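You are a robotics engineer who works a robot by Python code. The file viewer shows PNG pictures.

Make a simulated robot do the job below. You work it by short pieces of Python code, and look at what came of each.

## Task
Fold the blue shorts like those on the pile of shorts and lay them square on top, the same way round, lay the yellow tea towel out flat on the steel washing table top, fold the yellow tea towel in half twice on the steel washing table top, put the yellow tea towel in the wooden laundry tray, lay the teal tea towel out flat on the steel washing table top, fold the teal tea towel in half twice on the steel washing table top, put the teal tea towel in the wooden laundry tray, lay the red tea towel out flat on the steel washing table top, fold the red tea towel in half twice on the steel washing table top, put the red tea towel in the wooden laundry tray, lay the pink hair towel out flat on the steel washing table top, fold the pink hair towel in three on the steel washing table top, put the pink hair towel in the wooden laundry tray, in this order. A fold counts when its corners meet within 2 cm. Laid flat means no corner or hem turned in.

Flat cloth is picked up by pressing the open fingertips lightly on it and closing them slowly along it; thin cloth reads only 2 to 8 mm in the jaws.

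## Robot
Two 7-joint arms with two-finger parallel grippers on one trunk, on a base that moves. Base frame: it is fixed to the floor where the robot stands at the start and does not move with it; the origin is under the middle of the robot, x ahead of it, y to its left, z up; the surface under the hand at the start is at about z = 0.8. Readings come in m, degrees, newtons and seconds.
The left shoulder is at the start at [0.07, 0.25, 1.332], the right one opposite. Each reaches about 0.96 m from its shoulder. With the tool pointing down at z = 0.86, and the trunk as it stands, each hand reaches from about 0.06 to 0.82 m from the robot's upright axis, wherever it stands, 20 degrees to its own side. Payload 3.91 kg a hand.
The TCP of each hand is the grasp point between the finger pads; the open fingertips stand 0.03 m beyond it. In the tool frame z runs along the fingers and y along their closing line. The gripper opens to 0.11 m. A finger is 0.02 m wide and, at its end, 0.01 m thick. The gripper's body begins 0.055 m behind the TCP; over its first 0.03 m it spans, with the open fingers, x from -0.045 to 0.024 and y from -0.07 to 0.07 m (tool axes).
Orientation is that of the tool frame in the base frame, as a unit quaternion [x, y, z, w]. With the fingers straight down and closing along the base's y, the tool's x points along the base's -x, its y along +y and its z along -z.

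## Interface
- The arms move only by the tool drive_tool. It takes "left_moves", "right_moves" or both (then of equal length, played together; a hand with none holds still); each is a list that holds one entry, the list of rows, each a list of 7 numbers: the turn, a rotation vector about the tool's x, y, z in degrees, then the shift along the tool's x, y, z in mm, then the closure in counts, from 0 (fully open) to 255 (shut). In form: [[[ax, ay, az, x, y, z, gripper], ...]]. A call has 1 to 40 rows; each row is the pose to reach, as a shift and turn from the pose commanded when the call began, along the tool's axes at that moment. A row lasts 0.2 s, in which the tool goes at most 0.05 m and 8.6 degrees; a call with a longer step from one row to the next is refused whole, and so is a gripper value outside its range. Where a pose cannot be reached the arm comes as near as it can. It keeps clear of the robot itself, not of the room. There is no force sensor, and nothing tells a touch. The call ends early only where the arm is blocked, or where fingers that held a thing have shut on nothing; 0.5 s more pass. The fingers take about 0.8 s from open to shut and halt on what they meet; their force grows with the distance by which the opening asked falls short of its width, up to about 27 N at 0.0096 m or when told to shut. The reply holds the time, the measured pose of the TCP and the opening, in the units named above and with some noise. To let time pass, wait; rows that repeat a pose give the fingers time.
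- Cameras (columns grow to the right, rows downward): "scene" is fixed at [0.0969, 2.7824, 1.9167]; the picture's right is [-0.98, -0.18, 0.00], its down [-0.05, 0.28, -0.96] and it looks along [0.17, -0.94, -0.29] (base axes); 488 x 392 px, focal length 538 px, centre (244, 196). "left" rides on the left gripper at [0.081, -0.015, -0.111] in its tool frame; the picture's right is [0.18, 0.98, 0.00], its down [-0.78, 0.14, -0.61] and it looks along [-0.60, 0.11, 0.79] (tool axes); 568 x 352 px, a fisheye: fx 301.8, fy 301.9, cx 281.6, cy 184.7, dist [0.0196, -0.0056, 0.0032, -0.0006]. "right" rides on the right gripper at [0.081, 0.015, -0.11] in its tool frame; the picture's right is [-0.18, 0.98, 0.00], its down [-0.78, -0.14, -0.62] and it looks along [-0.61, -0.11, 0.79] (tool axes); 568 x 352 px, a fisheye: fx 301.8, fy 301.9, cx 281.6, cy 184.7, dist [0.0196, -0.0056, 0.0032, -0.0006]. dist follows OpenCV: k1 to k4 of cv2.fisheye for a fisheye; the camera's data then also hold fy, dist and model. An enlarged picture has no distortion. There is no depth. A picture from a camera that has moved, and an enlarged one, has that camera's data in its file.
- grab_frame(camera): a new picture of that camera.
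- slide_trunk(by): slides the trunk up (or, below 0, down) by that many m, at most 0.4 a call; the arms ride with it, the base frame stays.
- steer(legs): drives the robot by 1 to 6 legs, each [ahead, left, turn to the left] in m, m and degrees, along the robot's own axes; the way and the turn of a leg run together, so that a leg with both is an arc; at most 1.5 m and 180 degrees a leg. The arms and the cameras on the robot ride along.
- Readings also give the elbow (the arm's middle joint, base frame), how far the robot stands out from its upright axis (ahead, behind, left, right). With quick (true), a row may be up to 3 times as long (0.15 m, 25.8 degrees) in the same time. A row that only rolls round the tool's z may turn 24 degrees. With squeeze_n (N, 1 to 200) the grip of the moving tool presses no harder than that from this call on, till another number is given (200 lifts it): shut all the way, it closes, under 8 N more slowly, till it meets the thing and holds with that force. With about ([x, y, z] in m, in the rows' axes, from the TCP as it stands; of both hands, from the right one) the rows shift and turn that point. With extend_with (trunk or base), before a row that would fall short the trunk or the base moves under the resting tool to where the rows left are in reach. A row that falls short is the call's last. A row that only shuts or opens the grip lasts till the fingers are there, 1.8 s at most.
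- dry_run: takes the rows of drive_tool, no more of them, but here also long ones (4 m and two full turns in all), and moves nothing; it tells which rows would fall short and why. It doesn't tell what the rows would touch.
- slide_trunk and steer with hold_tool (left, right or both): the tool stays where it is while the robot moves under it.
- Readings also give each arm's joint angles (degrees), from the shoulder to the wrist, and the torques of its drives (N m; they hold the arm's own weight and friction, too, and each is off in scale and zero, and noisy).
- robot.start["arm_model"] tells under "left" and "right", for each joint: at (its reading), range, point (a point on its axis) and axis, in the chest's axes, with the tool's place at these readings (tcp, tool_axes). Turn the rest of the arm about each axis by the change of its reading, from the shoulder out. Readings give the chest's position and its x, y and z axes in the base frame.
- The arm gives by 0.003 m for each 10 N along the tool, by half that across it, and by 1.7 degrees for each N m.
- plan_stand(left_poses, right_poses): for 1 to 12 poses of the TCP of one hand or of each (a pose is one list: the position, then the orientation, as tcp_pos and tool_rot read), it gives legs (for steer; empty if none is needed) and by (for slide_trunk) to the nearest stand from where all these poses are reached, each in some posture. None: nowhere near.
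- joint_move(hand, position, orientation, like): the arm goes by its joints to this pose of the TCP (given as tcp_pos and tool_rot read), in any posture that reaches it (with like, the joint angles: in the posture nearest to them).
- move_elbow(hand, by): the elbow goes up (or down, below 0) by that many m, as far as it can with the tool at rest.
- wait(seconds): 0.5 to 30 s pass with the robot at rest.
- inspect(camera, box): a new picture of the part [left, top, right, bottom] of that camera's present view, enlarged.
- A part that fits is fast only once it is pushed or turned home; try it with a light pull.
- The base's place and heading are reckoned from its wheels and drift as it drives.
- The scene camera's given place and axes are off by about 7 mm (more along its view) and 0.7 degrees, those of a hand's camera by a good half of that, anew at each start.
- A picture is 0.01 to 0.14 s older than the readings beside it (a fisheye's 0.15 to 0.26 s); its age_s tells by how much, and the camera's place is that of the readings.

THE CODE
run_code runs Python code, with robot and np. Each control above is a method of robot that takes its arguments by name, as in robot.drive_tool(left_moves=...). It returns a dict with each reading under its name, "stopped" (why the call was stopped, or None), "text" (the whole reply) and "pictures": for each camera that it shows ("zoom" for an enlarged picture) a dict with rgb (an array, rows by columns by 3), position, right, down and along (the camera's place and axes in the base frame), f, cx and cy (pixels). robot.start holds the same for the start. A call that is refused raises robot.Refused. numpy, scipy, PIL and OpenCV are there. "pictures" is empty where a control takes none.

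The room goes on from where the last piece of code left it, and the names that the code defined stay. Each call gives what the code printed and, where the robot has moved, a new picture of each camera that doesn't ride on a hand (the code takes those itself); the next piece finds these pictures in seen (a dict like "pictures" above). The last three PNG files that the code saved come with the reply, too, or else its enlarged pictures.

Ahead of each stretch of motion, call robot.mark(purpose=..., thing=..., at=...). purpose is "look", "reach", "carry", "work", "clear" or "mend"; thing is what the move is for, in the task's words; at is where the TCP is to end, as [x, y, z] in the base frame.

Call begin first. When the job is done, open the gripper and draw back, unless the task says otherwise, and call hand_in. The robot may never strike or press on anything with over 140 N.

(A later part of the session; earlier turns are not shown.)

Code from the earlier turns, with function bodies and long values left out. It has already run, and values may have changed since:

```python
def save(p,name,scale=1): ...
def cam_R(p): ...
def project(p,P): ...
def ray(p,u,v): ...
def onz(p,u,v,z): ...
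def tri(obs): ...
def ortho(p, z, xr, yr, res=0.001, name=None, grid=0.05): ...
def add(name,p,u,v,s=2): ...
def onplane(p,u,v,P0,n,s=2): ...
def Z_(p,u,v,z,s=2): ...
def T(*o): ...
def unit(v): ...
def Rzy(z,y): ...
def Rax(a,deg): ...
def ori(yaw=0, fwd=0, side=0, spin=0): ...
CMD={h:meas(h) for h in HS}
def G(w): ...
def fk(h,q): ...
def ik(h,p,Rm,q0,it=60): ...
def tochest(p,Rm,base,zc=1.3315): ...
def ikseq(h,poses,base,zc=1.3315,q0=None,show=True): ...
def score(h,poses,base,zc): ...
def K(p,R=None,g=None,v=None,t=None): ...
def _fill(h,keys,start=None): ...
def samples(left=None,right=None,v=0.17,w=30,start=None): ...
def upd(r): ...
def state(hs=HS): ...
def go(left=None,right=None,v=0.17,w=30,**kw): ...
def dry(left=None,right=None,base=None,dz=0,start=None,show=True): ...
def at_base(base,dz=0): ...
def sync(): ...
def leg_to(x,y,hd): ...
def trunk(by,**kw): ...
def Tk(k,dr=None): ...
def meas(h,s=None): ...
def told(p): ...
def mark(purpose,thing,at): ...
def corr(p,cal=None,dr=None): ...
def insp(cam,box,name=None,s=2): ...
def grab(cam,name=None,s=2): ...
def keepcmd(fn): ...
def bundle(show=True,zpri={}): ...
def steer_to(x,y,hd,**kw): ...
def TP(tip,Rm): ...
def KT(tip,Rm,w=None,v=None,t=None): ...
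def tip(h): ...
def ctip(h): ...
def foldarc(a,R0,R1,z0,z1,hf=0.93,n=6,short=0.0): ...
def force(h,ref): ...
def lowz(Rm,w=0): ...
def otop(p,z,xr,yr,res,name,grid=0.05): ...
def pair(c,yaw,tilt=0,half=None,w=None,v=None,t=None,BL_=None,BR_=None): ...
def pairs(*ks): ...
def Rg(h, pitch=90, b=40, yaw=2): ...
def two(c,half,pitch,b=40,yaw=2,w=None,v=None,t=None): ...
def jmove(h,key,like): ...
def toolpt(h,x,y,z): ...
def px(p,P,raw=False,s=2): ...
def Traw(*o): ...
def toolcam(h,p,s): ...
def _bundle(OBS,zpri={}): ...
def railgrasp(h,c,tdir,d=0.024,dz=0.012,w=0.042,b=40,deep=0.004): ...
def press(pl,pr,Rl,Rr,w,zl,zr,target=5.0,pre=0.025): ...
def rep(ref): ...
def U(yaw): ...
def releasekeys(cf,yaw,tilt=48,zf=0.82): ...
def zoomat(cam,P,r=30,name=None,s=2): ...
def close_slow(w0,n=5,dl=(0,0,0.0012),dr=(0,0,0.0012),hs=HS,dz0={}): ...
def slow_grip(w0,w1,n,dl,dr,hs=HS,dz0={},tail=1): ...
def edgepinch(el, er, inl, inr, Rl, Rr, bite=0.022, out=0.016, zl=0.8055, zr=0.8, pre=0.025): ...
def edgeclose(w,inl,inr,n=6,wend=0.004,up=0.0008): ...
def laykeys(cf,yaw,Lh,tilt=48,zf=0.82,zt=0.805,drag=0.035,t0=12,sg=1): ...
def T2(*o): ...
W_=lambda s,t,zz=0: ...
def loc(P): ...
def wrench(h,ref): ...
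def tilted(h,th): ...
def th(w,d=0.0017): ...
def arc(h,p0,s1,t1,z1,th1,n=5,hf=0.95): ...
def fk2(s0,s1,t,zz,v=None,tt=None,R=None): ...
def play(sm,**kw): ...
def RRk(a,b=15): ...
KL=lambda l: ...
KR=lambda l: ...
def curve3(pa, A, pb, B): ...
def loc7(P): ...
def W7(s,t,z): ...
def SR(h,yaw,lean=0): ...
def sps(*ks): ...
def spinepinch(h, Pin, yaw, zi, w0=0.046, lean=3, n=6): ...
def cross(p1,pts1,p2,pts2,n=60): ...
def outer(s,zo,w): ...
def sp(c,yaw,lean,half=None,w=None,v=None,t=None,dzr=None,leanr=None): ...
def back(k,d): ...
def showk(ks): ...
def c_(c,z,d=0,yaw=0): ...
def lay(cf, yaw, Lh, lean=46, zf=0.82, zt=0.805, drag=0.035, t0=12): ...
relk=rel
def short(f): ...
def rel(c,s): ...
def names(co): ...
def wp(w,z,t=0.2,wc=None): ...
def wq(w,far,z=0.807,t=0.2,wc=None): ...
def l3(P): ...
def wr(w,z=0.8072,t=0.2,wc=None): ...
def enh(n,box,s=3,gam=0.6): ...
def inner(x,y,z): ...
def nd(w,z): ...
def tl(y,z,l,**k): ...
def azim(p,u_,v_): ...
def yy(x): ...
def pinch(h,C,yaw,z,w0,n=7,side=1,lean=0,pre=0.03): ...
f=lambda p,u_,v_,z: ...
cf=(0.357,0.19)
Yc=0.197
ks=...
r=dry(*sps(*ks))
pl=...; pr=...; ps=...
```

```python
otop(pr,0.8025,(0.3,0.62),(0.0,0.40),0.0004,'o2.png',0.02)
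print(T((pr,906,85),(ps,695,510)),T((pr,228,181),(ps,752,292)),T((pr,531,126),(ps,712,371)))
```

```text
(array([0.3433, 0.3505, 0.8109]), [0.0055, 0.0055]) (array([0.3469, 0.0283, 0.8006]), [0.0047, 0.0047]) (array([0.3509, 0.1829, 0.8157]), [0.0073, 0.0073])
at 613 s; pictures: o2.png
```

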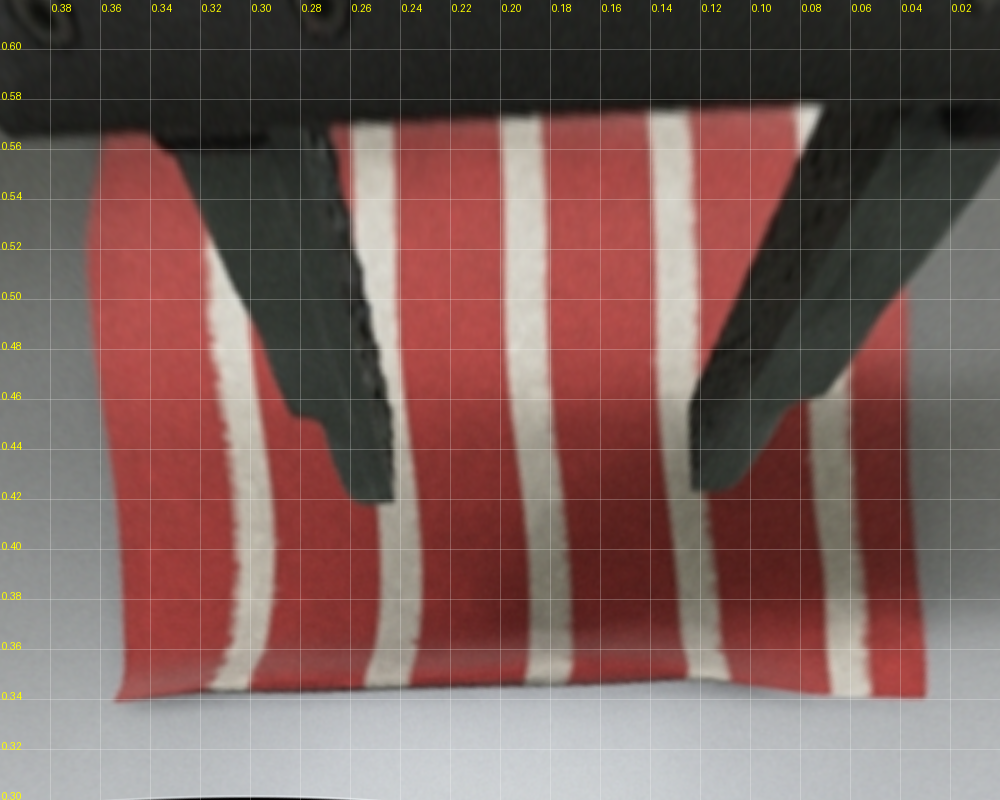

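```python
CL=(0.553,0.2022); CR=(0.390,0.191)
dl,cl_=pinch('left',CL,-87,0.8052,0.055,n=7); dr,cr_=pinch('right',CR,-87,0.7995,0.055,n=7)
mark('reach','red tea towel',[CL[0],CL[1],0.835])
go(dl,dr); state()
pl=grab('left','l.png'); pr=grab('right','r.png')
```

```text
left p [0.5546 0.2029 0.8381] dev mm [1.6 0.7 2.9] rot 0.5 w 0.055 q [  78.   11. -109.   80.   81.  -67. -107.] elb [0.43 0.51 1.17]
right p [0.3895 0.1917 0.8315] dev mm [-0.5  0.7  2. ] rot 0.4 w 0.0542 q [ 56.  22. -91. 109.  56. -88.  87.] elb [ 0.38 -0.18  1.05]
t 614.9 chest [-0.0135, 0.1914, 1.259] base [-0.0129, 0.1907, 1.6]
at 615 s; pictures: scene, l.png, r.png
```

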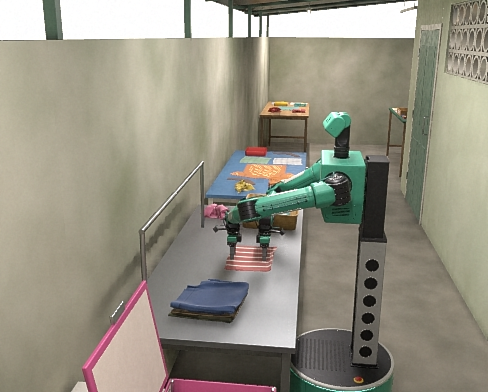

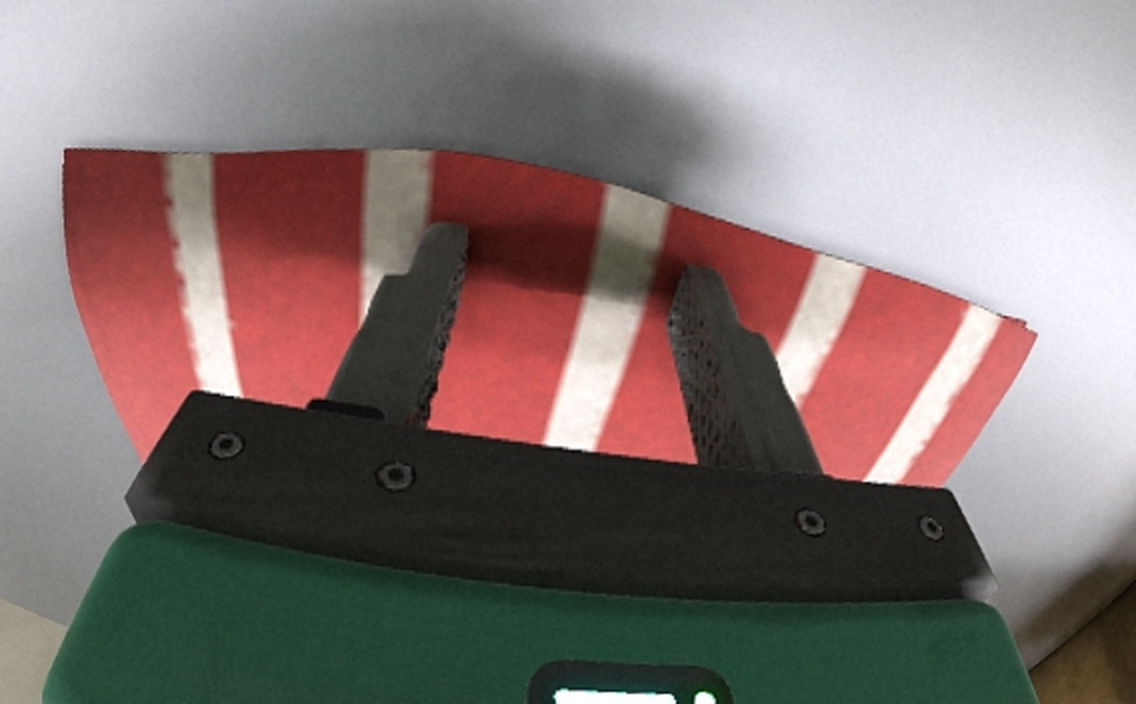

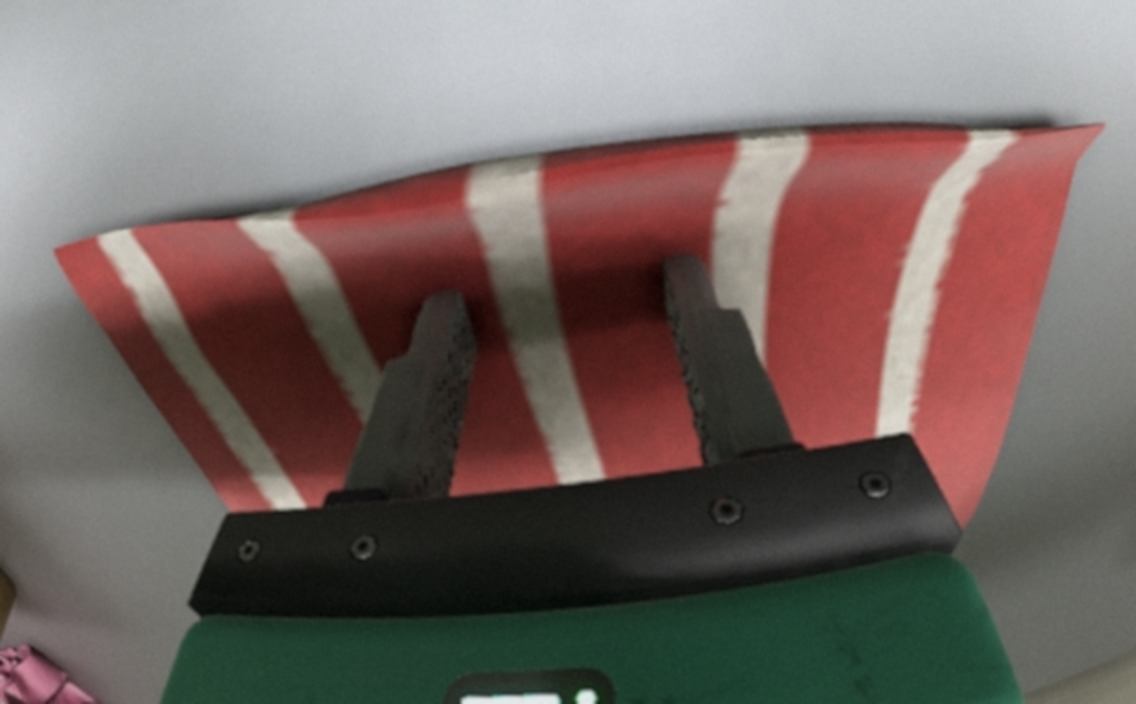

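```python
dr,cr_=pinch('right',CR,-87,0.7988,0.055,n=7)
go(cl_,cr_); state()
a=ctip('left'); b=ctip('right'); cc=(a+b)/2; HF=float(np.linalg.norm((a-b)[:2])/2); print(cc,HF)
pl=grab('left','l.png'); pz=insp('left',[235,50,345,180],'z.png'); pr=grab('right','r.png')
```

```text
left p [0.5566 0.174  0.8382] dev mm [2.  1.8 3. ] rot 0.2 w 0.0023 q [  78.    7. -108.   76.   82.  -68. -106.] elb [0.43 0.48 1.17]
right p [0.3918 0.1618 0.8313] dev mm [0.2 0.8 2.5] rot 0.6 w 0.0023 q [ 56.  27. -90. 112.  56. -86.  85.] elb [ 0.37 -0.21  1.06]
t 617.1 chest [-0.0135, 0.1915, 1.2587] base [-0.0129, 0.1908, 1.6]
[0.4731 0.1666 0.802 ] 0.08169216608708575
at 617 s; pictures: scene, l.png, z.png, r.png
```

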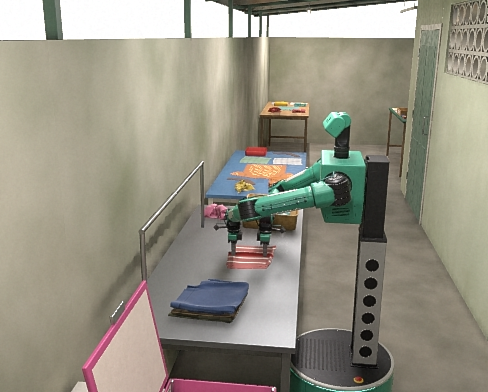

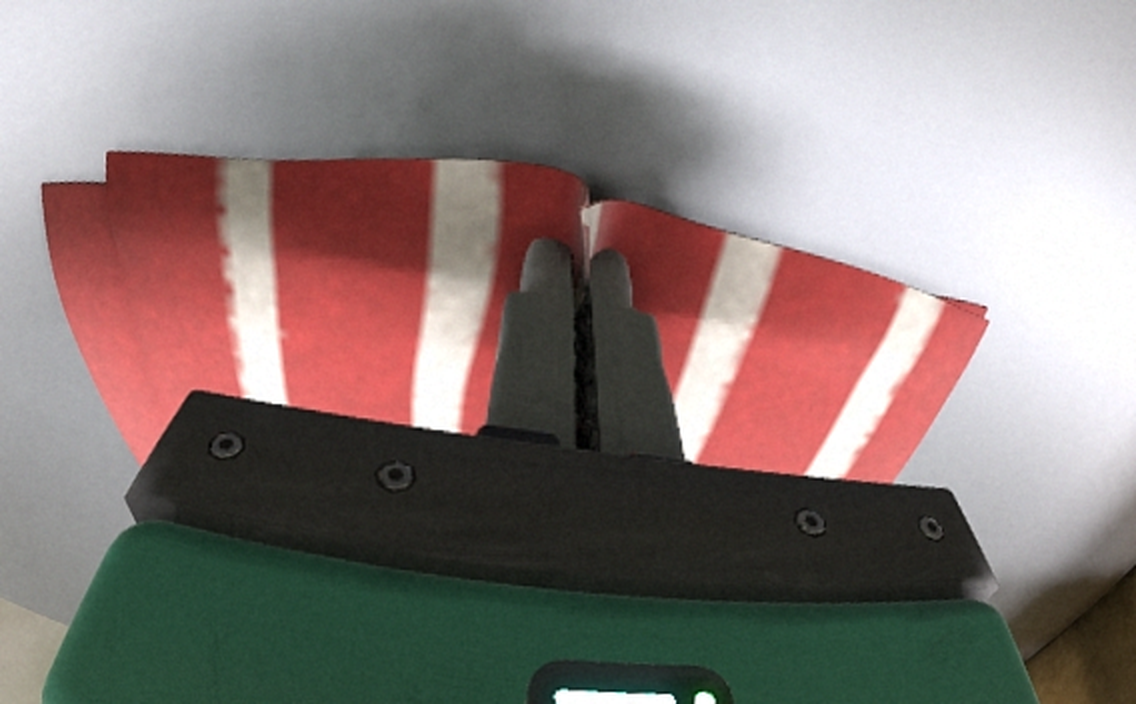

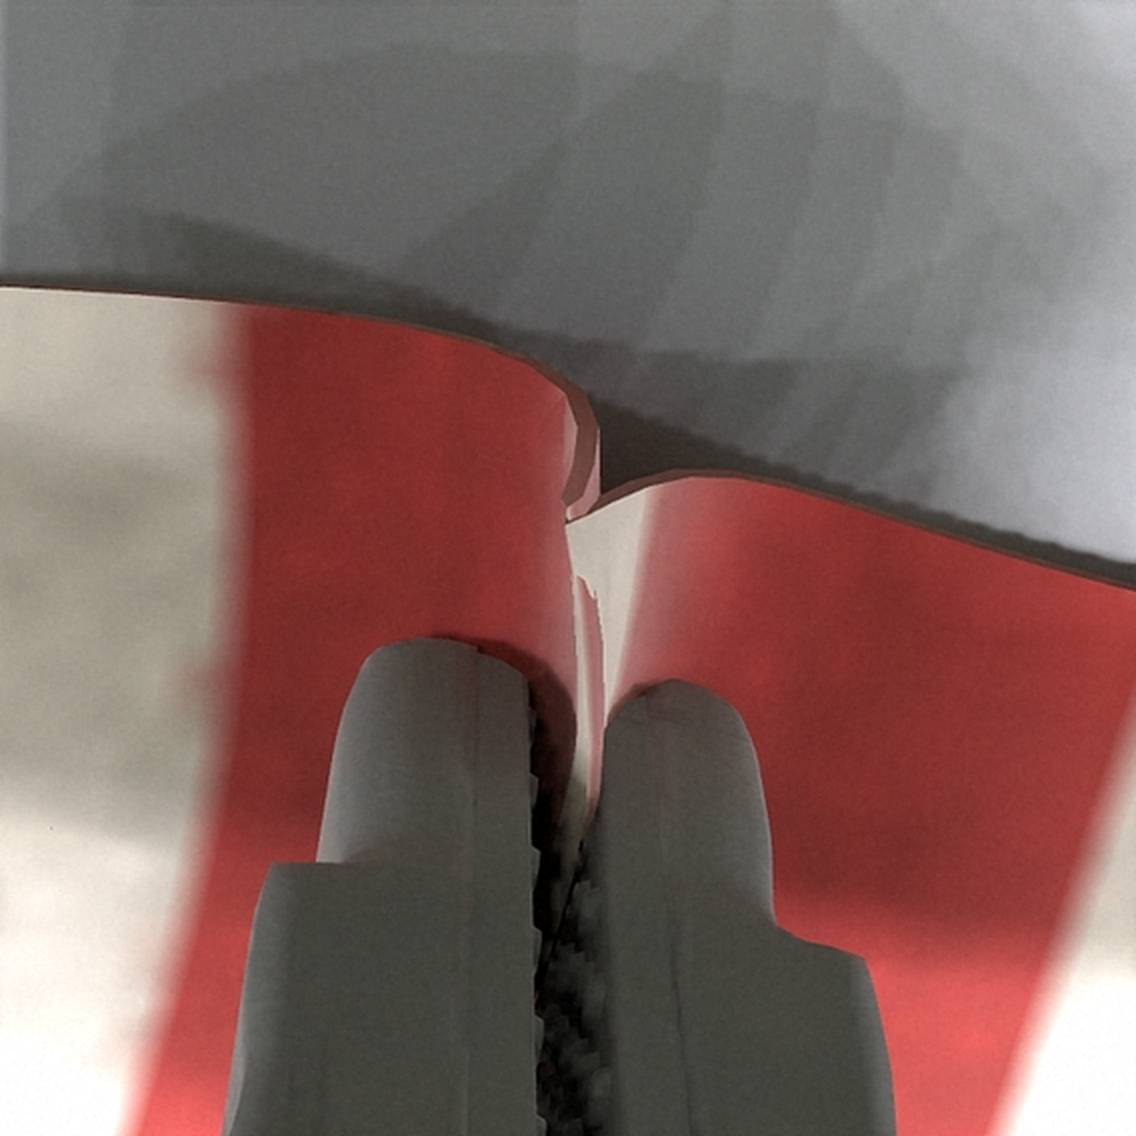

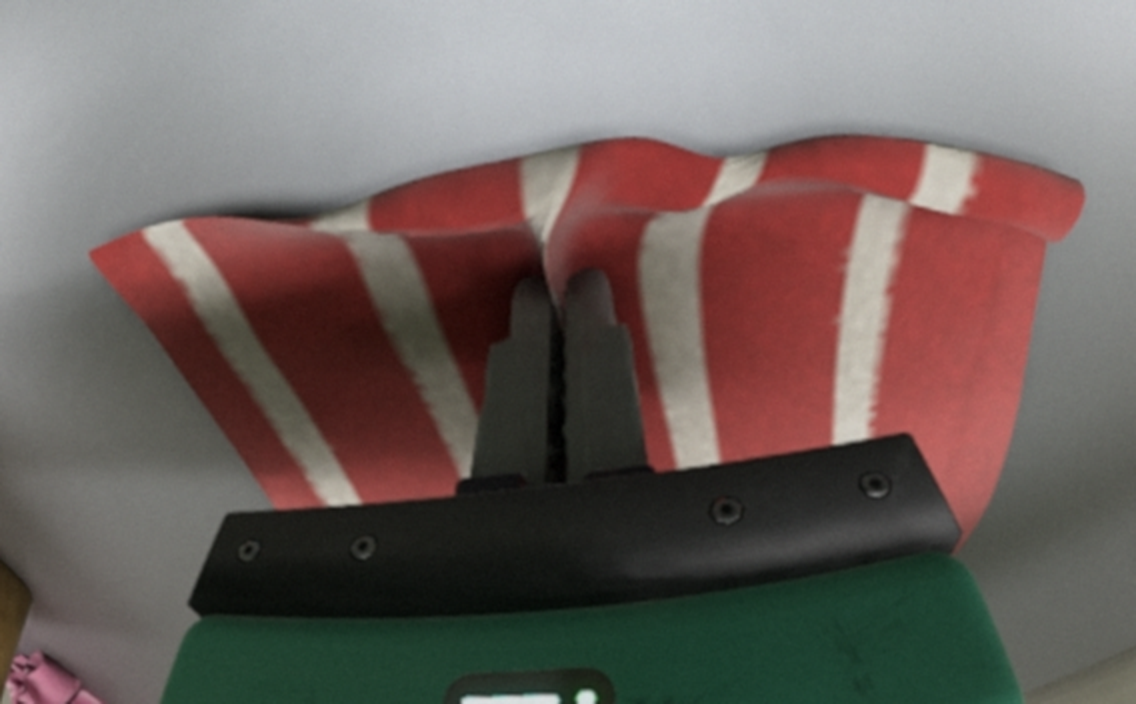

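```python
print('top +y',f(pl,107,151,0.8085),'bot +y',f(pl,42,183,0.807),'top -y',f(pl,989,321,0.8085),'bot -y',f(pl,988,305,0.807),'jaw',f(pl,581,247,0.8085))
otop(pl,0.8085,(0.3,0.62),(0.0,0.40),0.0004,'o.png',0.02)
otop(pr,0.8025,(0.3,0.62),(0.0,0.40),0.0004,'o2.png',0.02)
ps=insp('scene',[215,235,285,280],'s.png')
```

```text
top +y [0.5706 0.3094] bot +y [0.5578 0.3403] top -y [0.5754 0.0409] bot -y [0.5799 0.0438] jaw [0.5642 0.174 ]
at 617 s; pictures: o.png, o2.png, s.png
```

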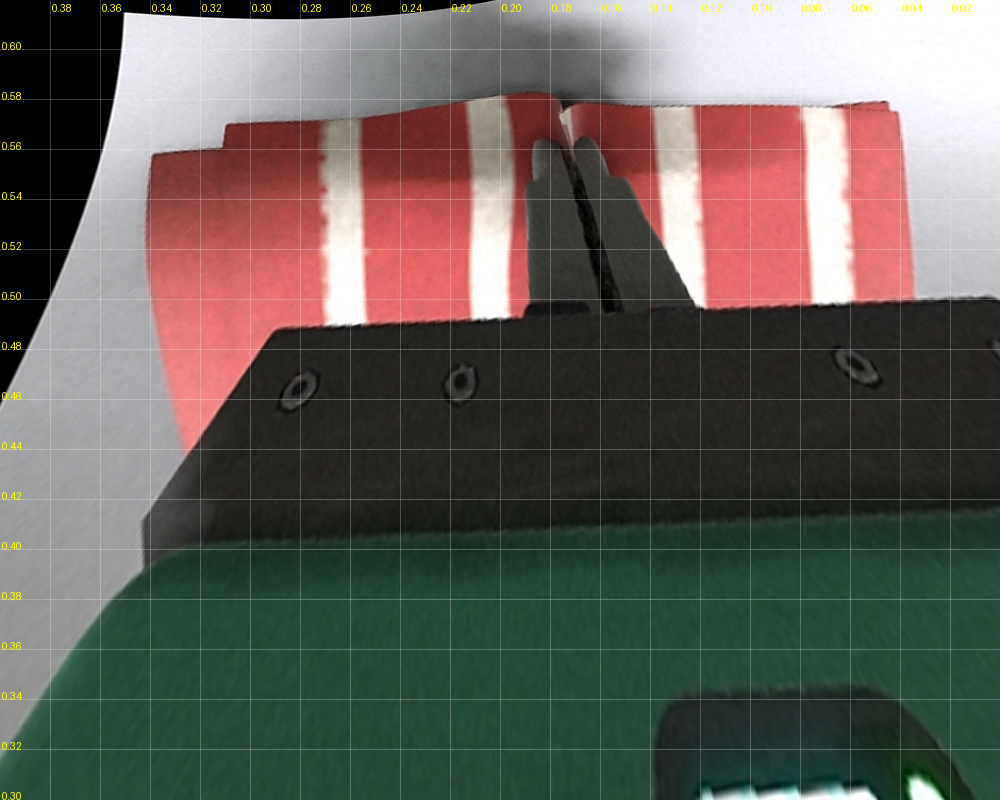

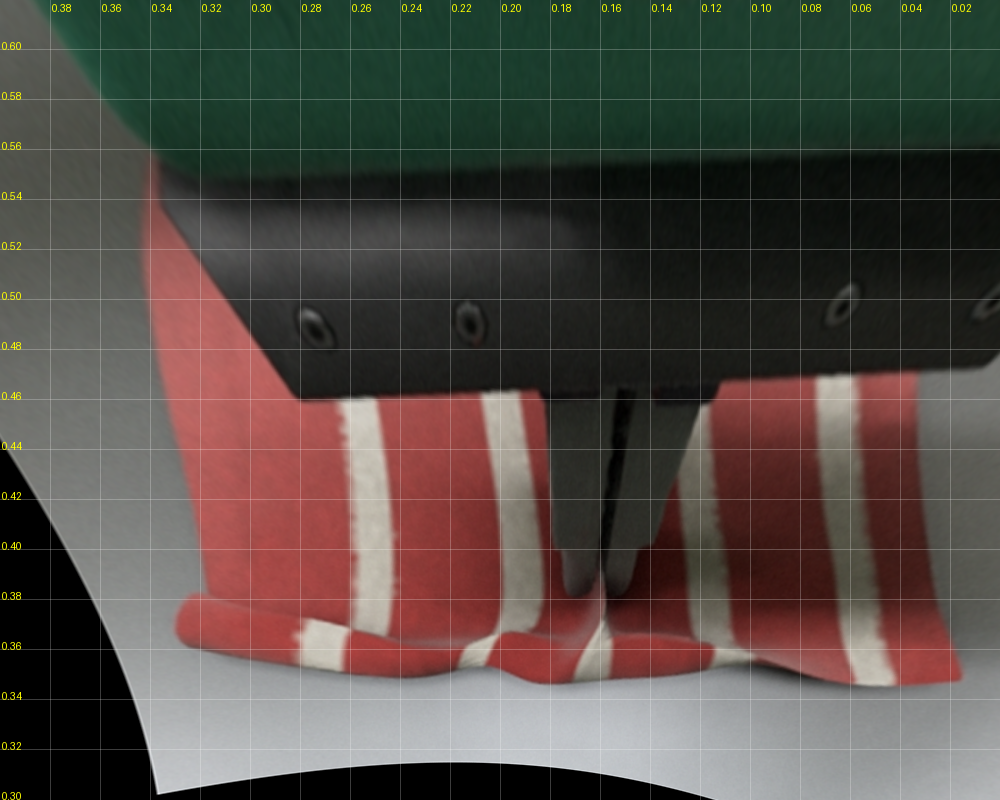

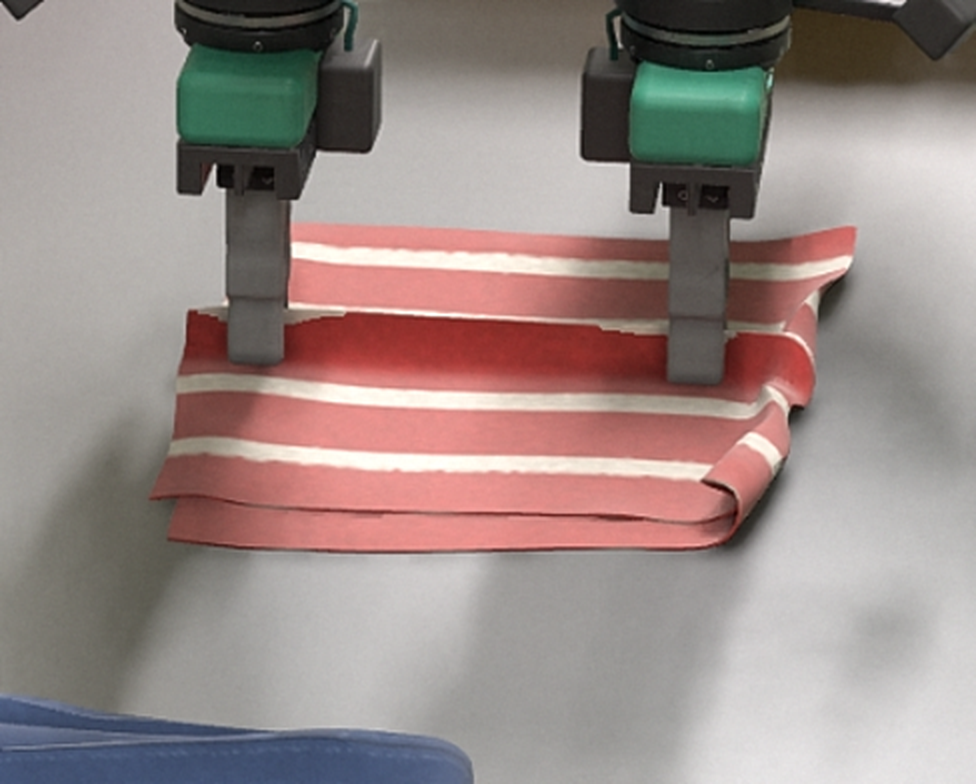

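```python
mark('mend','red tea towel',[0.537,0.174,0.84])
Rl=SR('left',-87,0); Rr=SR('right',-87,0)
aL=ctip('left'); aR=ctip('right')
go([KT(aL+[-0.002,0,0.007],Rl,t=0.4),KT(aL+[-0.018,0.001,0.008],Rl,t=0.6)],[KT(aR+[-0.002,0,0.007],Rr,t=0.4),KT(aR+[-0.018,0.001,0.008],Rr,t=0.6)]); state()
pl=grab('left','l.png'); pr=grab('right','r.png'); ps=insp('scene',[215,235,285,280],'s.png')
```

```text
left p [0.5383 0.1739 0.8424] dev mm [ 1.7  0.6 -0.8] rot 0.1 w 0.0023 q [  79.    8. -109.   80.   82.  -68. -103.] elb [0.43 0.49 1.18]
right p [0.3736 0.1623 0.8372] dev mm [-0.   0.3  0.4] rot 0.3 w 0.0023 q [ 55.  27. -90. 115.  55. -88.  87.] elb [ 0.36 -0.21  1.05]
t 618.7 chest [-0.0121, 0.1911, 1.2584] base [-0.0129, 0.1907, 1.6]
at 619 s; pictures: scene, l.png, r.png, s.png
```

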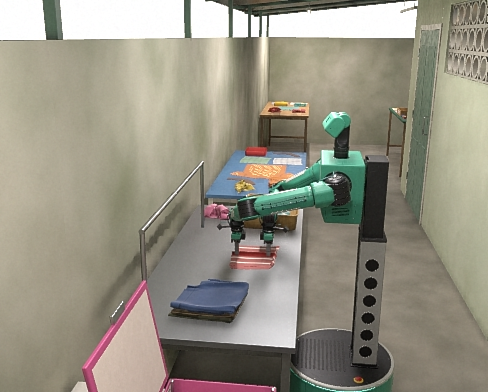

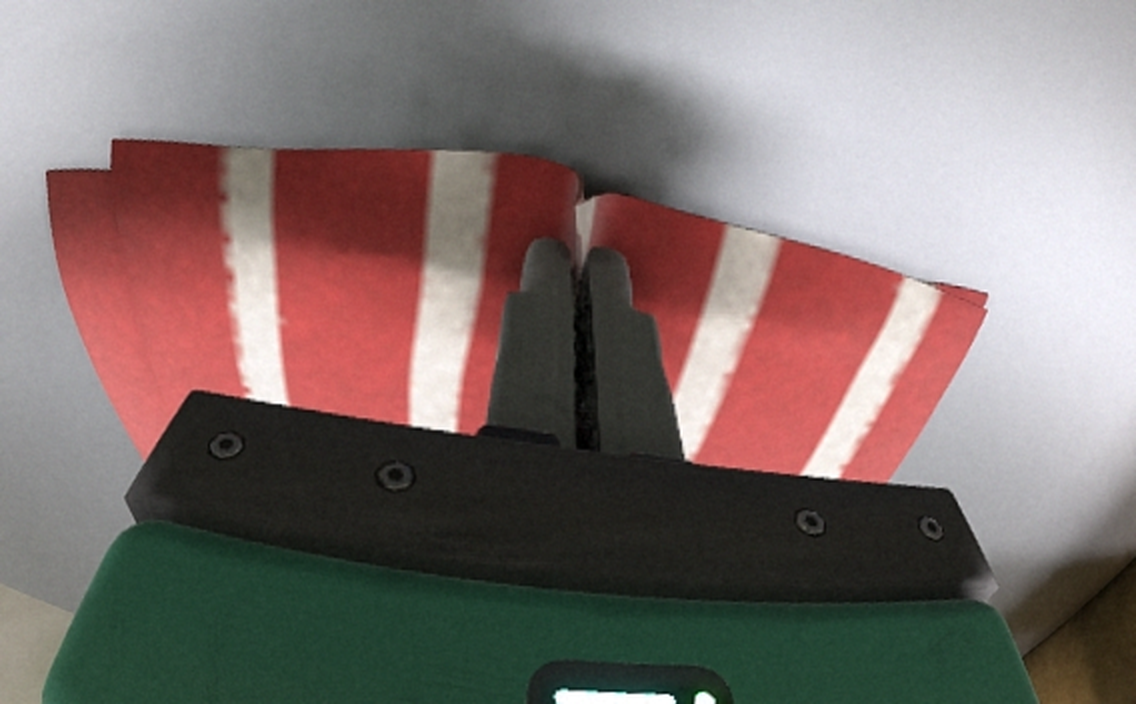

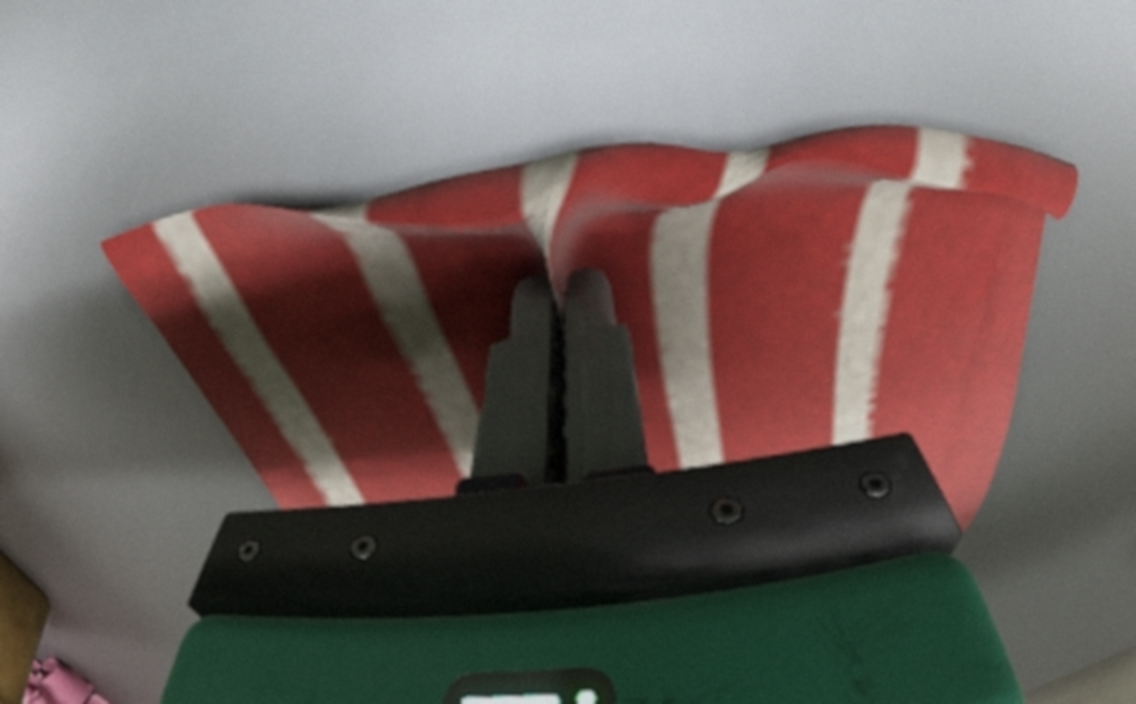

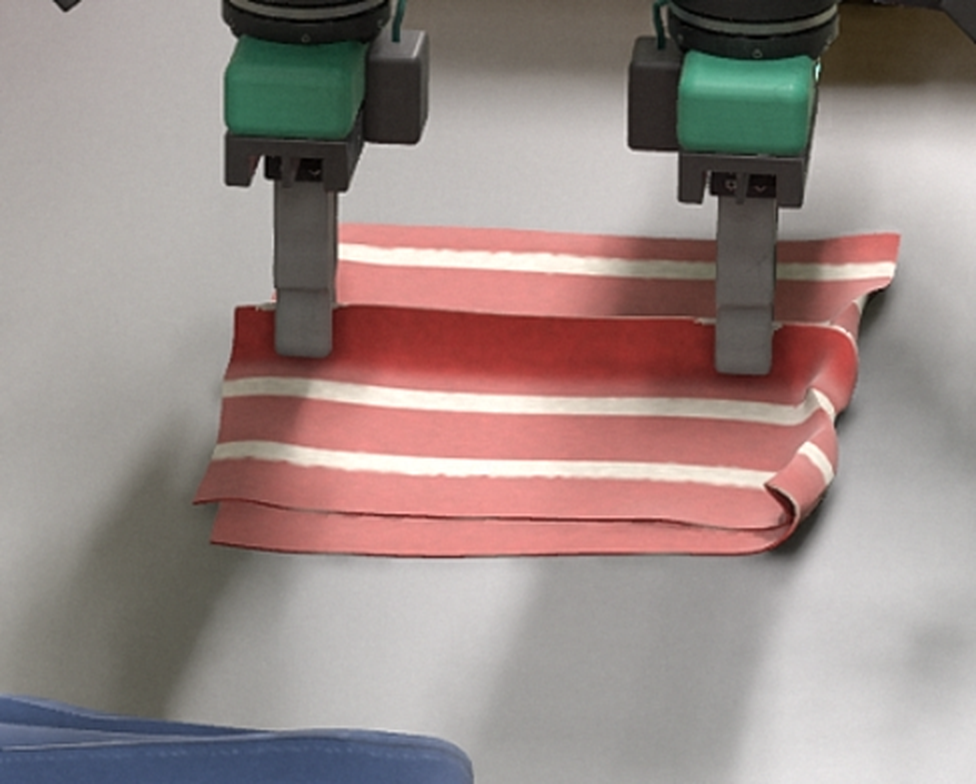

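```python
pz=insp('left',[262,70,322,130],'z.png'); pz2=insp('right',[230,60,330,160],'z2.png'); ps=insp('scene',[228,248,246,272],'s.png')
```

```text
at 619 s; pictures: z.png, z2.png, s.png
```

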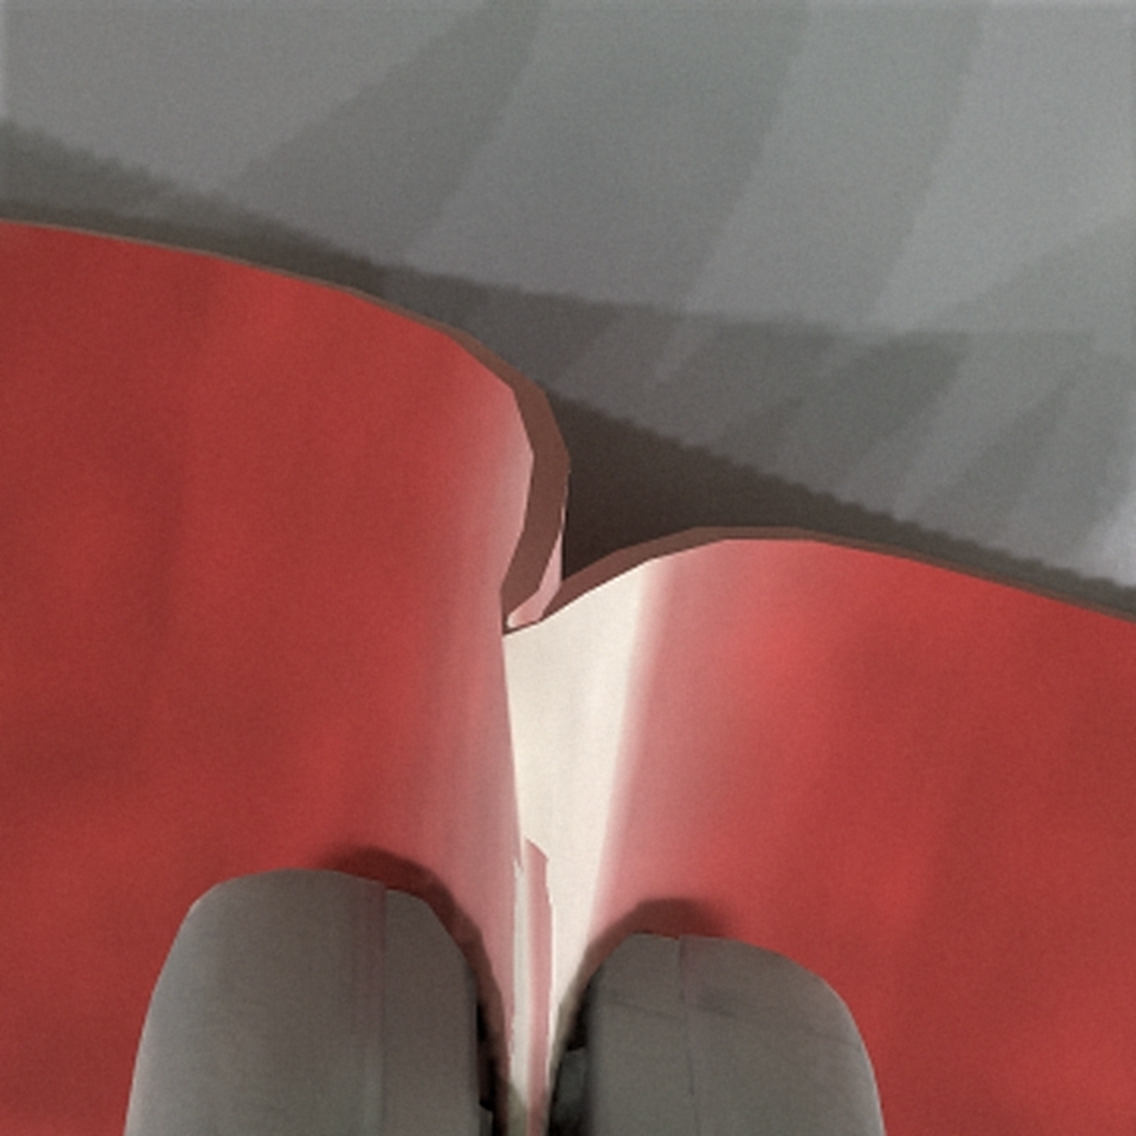

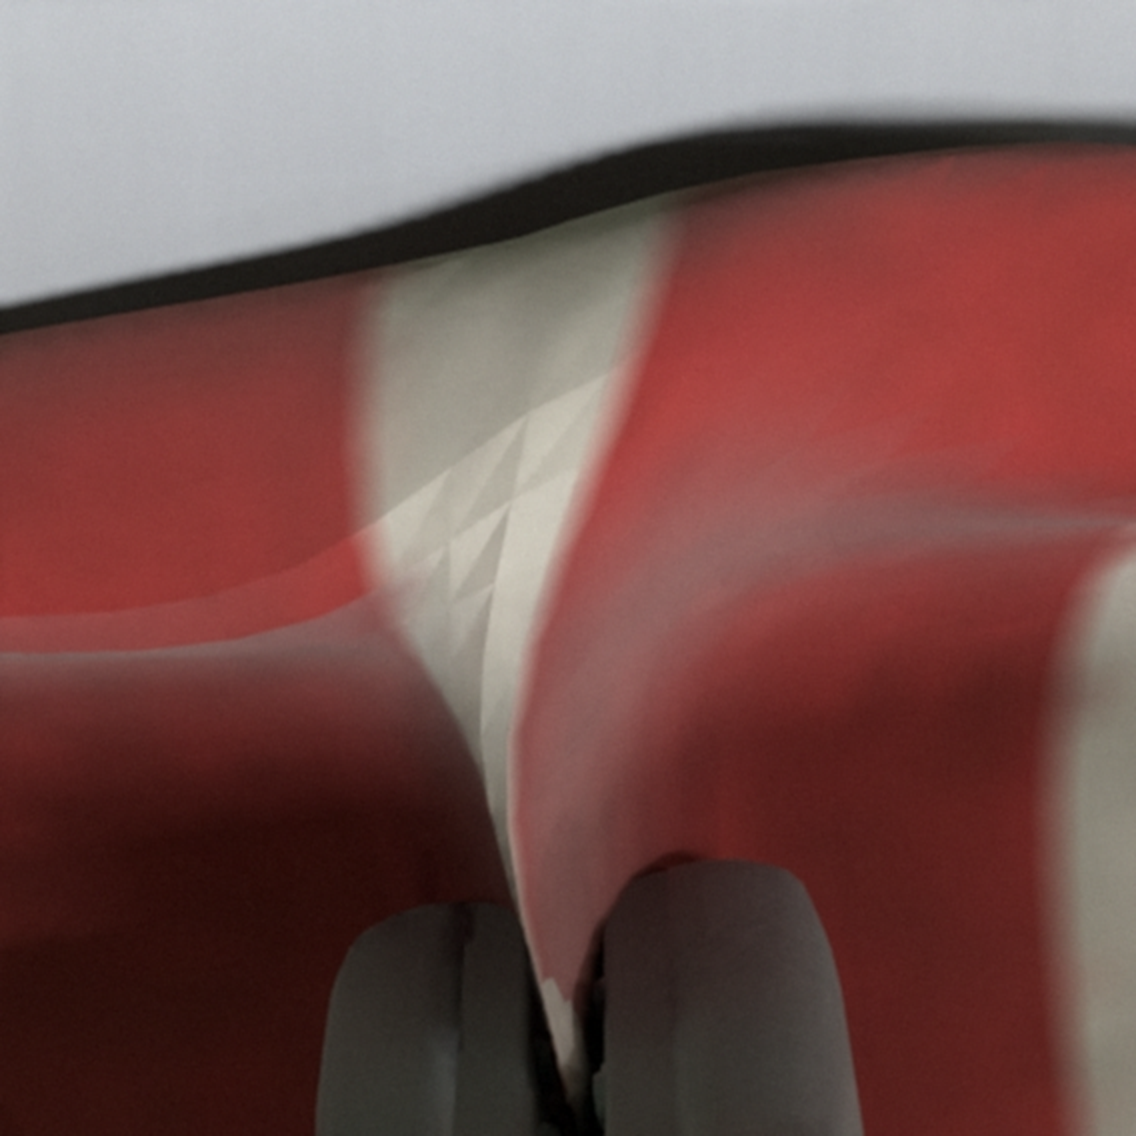

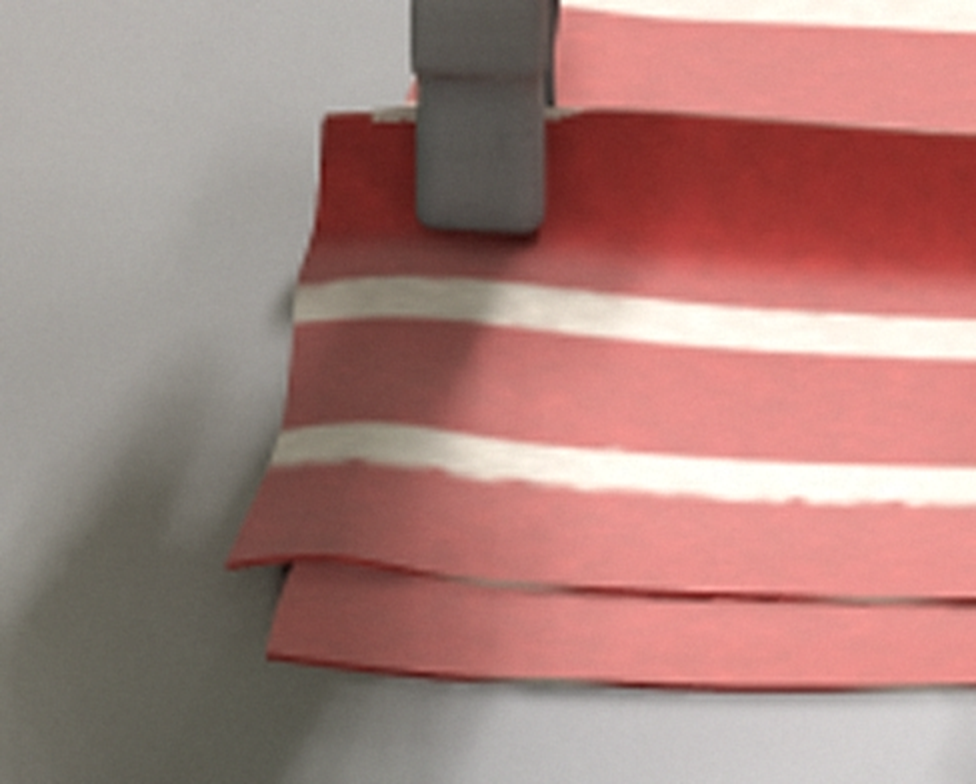

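```python
def spread(h,z,w1,n=7):
    Rm=CMD[h][1]; P=ctip(h).copy(); P[2]=z; d=-U(-87)
    return [KT(P,Rm,t=0.4)]+[KT(P+d*(w-0.002)/2,Rm,w=w,t=0.2) for w in np.linspace(0.002,w1,n+1)[1:]]+[KT(P+d*(w1+0.003)/2,Rm,w=w1,t=0.2)]
mark('mend','red tea towel',[0.537,0.2,0.836])
go(spread('left',0.8052,0.050),spread('right',0.7988,0.050)); state()
pl=grab('left','l.png'); pr=grab('right','r.png'); ps=insp('scene',[215,235,285,280],'s.png')
```

```text
left p [0.5368 0.1989 0.8379] dev mm [ 1.6 -0.8  2.7] rot 0.7 w 0.0499 q [  79.   12. -109.   83.   80.  -67. -103.] elb [0.43 0.52 1.17]
right p [0.3721 0.1883 0.8312] dev mm [-0.1 -0.2  2.4] rot 0.4 w 0.0495 q [ 55.  23. -91. 112.  55. -88.  88.] elb [ 0.37 -0.19  1.04]
t 621.2 chest [-0.0133, 0.1911, 1.259] base [-0.0129, 0.1907, 1.6]
at 621 s; pictures: scene, l.png, r.png, s.png
```

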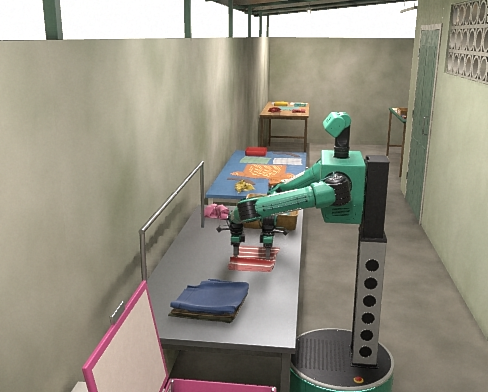

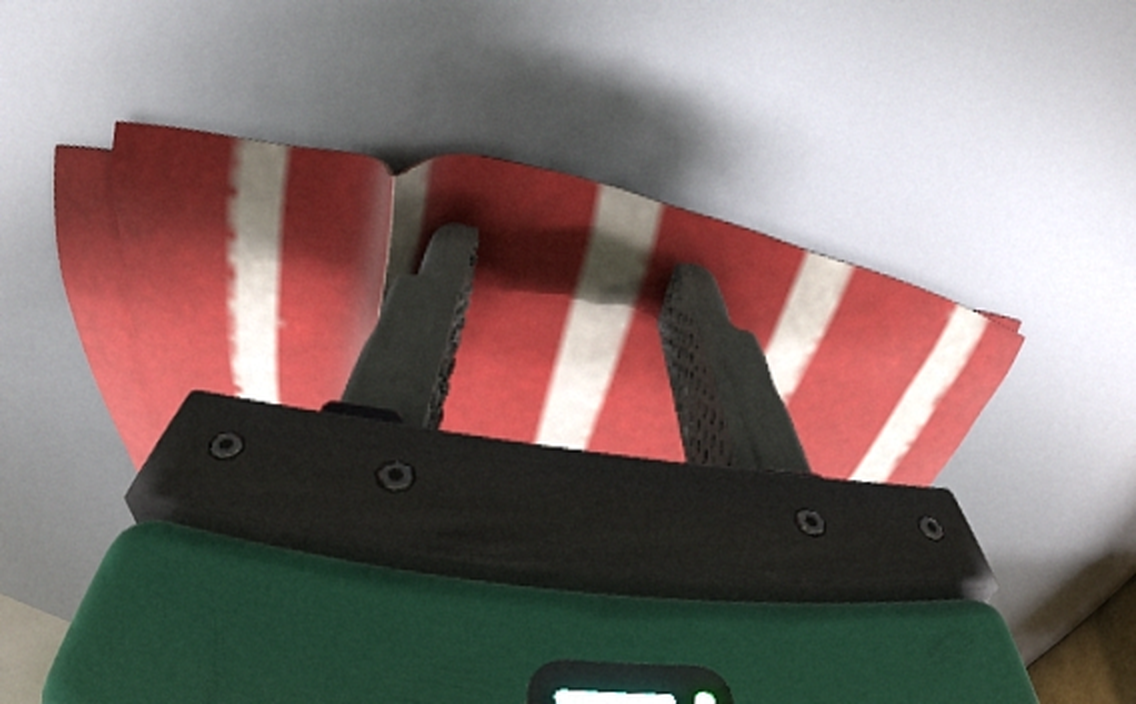

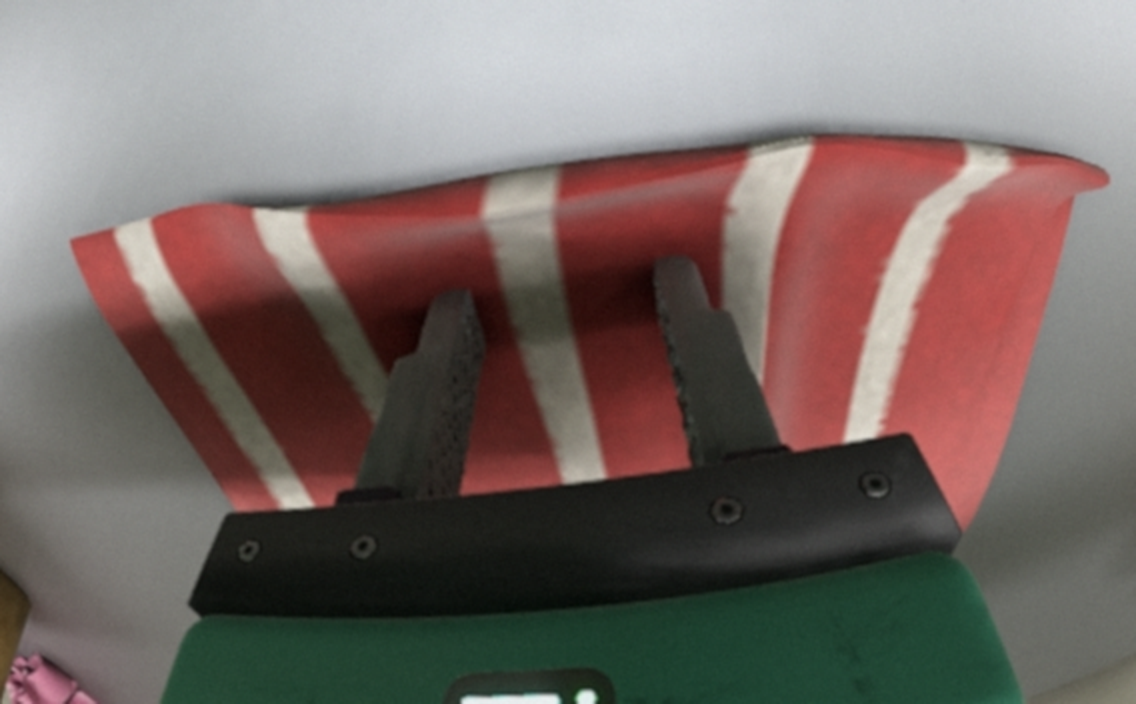

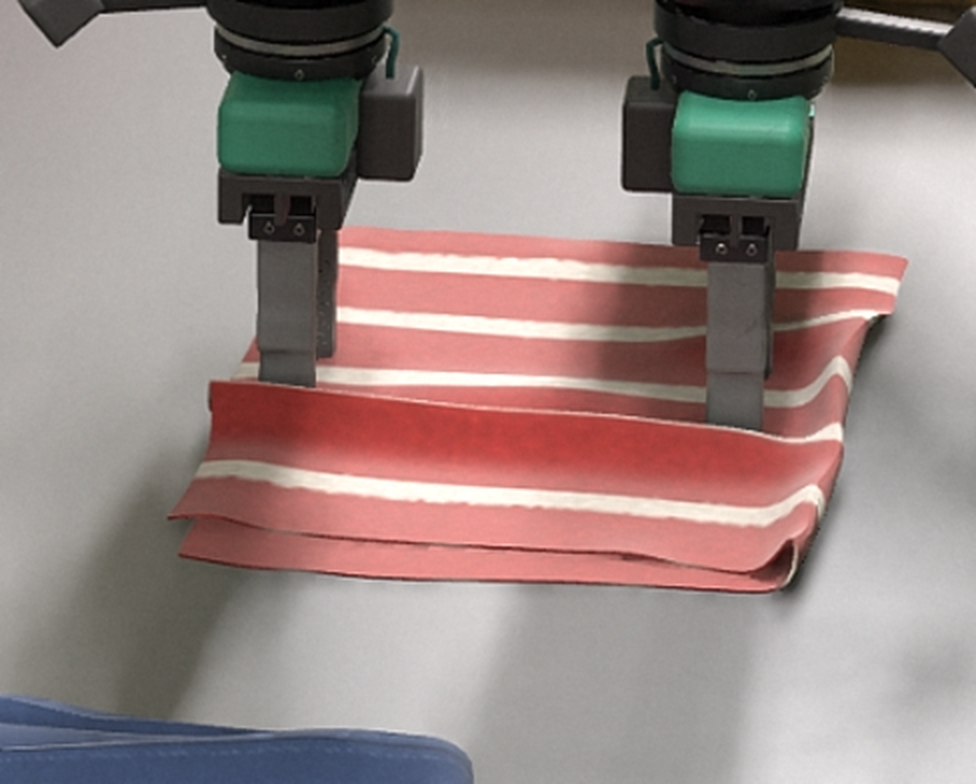

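```python
print('top +y',f(pl,116,121,0.8085),'bot +y',f(pl,55,145,0.807),'top -y',f(pl,1026,337,0.8085),'bot -y',f(pl,1021,320,0.807),'pads',f(pl,478,228,0.8085),f(pl,677,265,0.8085),'mid',f(pl,587,245,0.8085))
otop(pl,0.8085,(0.3,0.62),(0.0,0.40),0.0004,'o.png',0.02)
otop(pr,0.8025,(0.3,0.62),(0.0,0.40),0.0004,'o2.png',0.02)
pz=insp('left',[150,45,250,125],'z.png')
```

```text
top +y [0.5596 0.3292] bot +y [0.5507 0.3556] top -y [0.5548 0.0434] bot -y [0.5595 0.0491] pads [0.5439 0.2251] [0.5454 0.1733] mid [0.5453 0.1975]
at 621 s; pictures: o.png, o2.png, z.png
```

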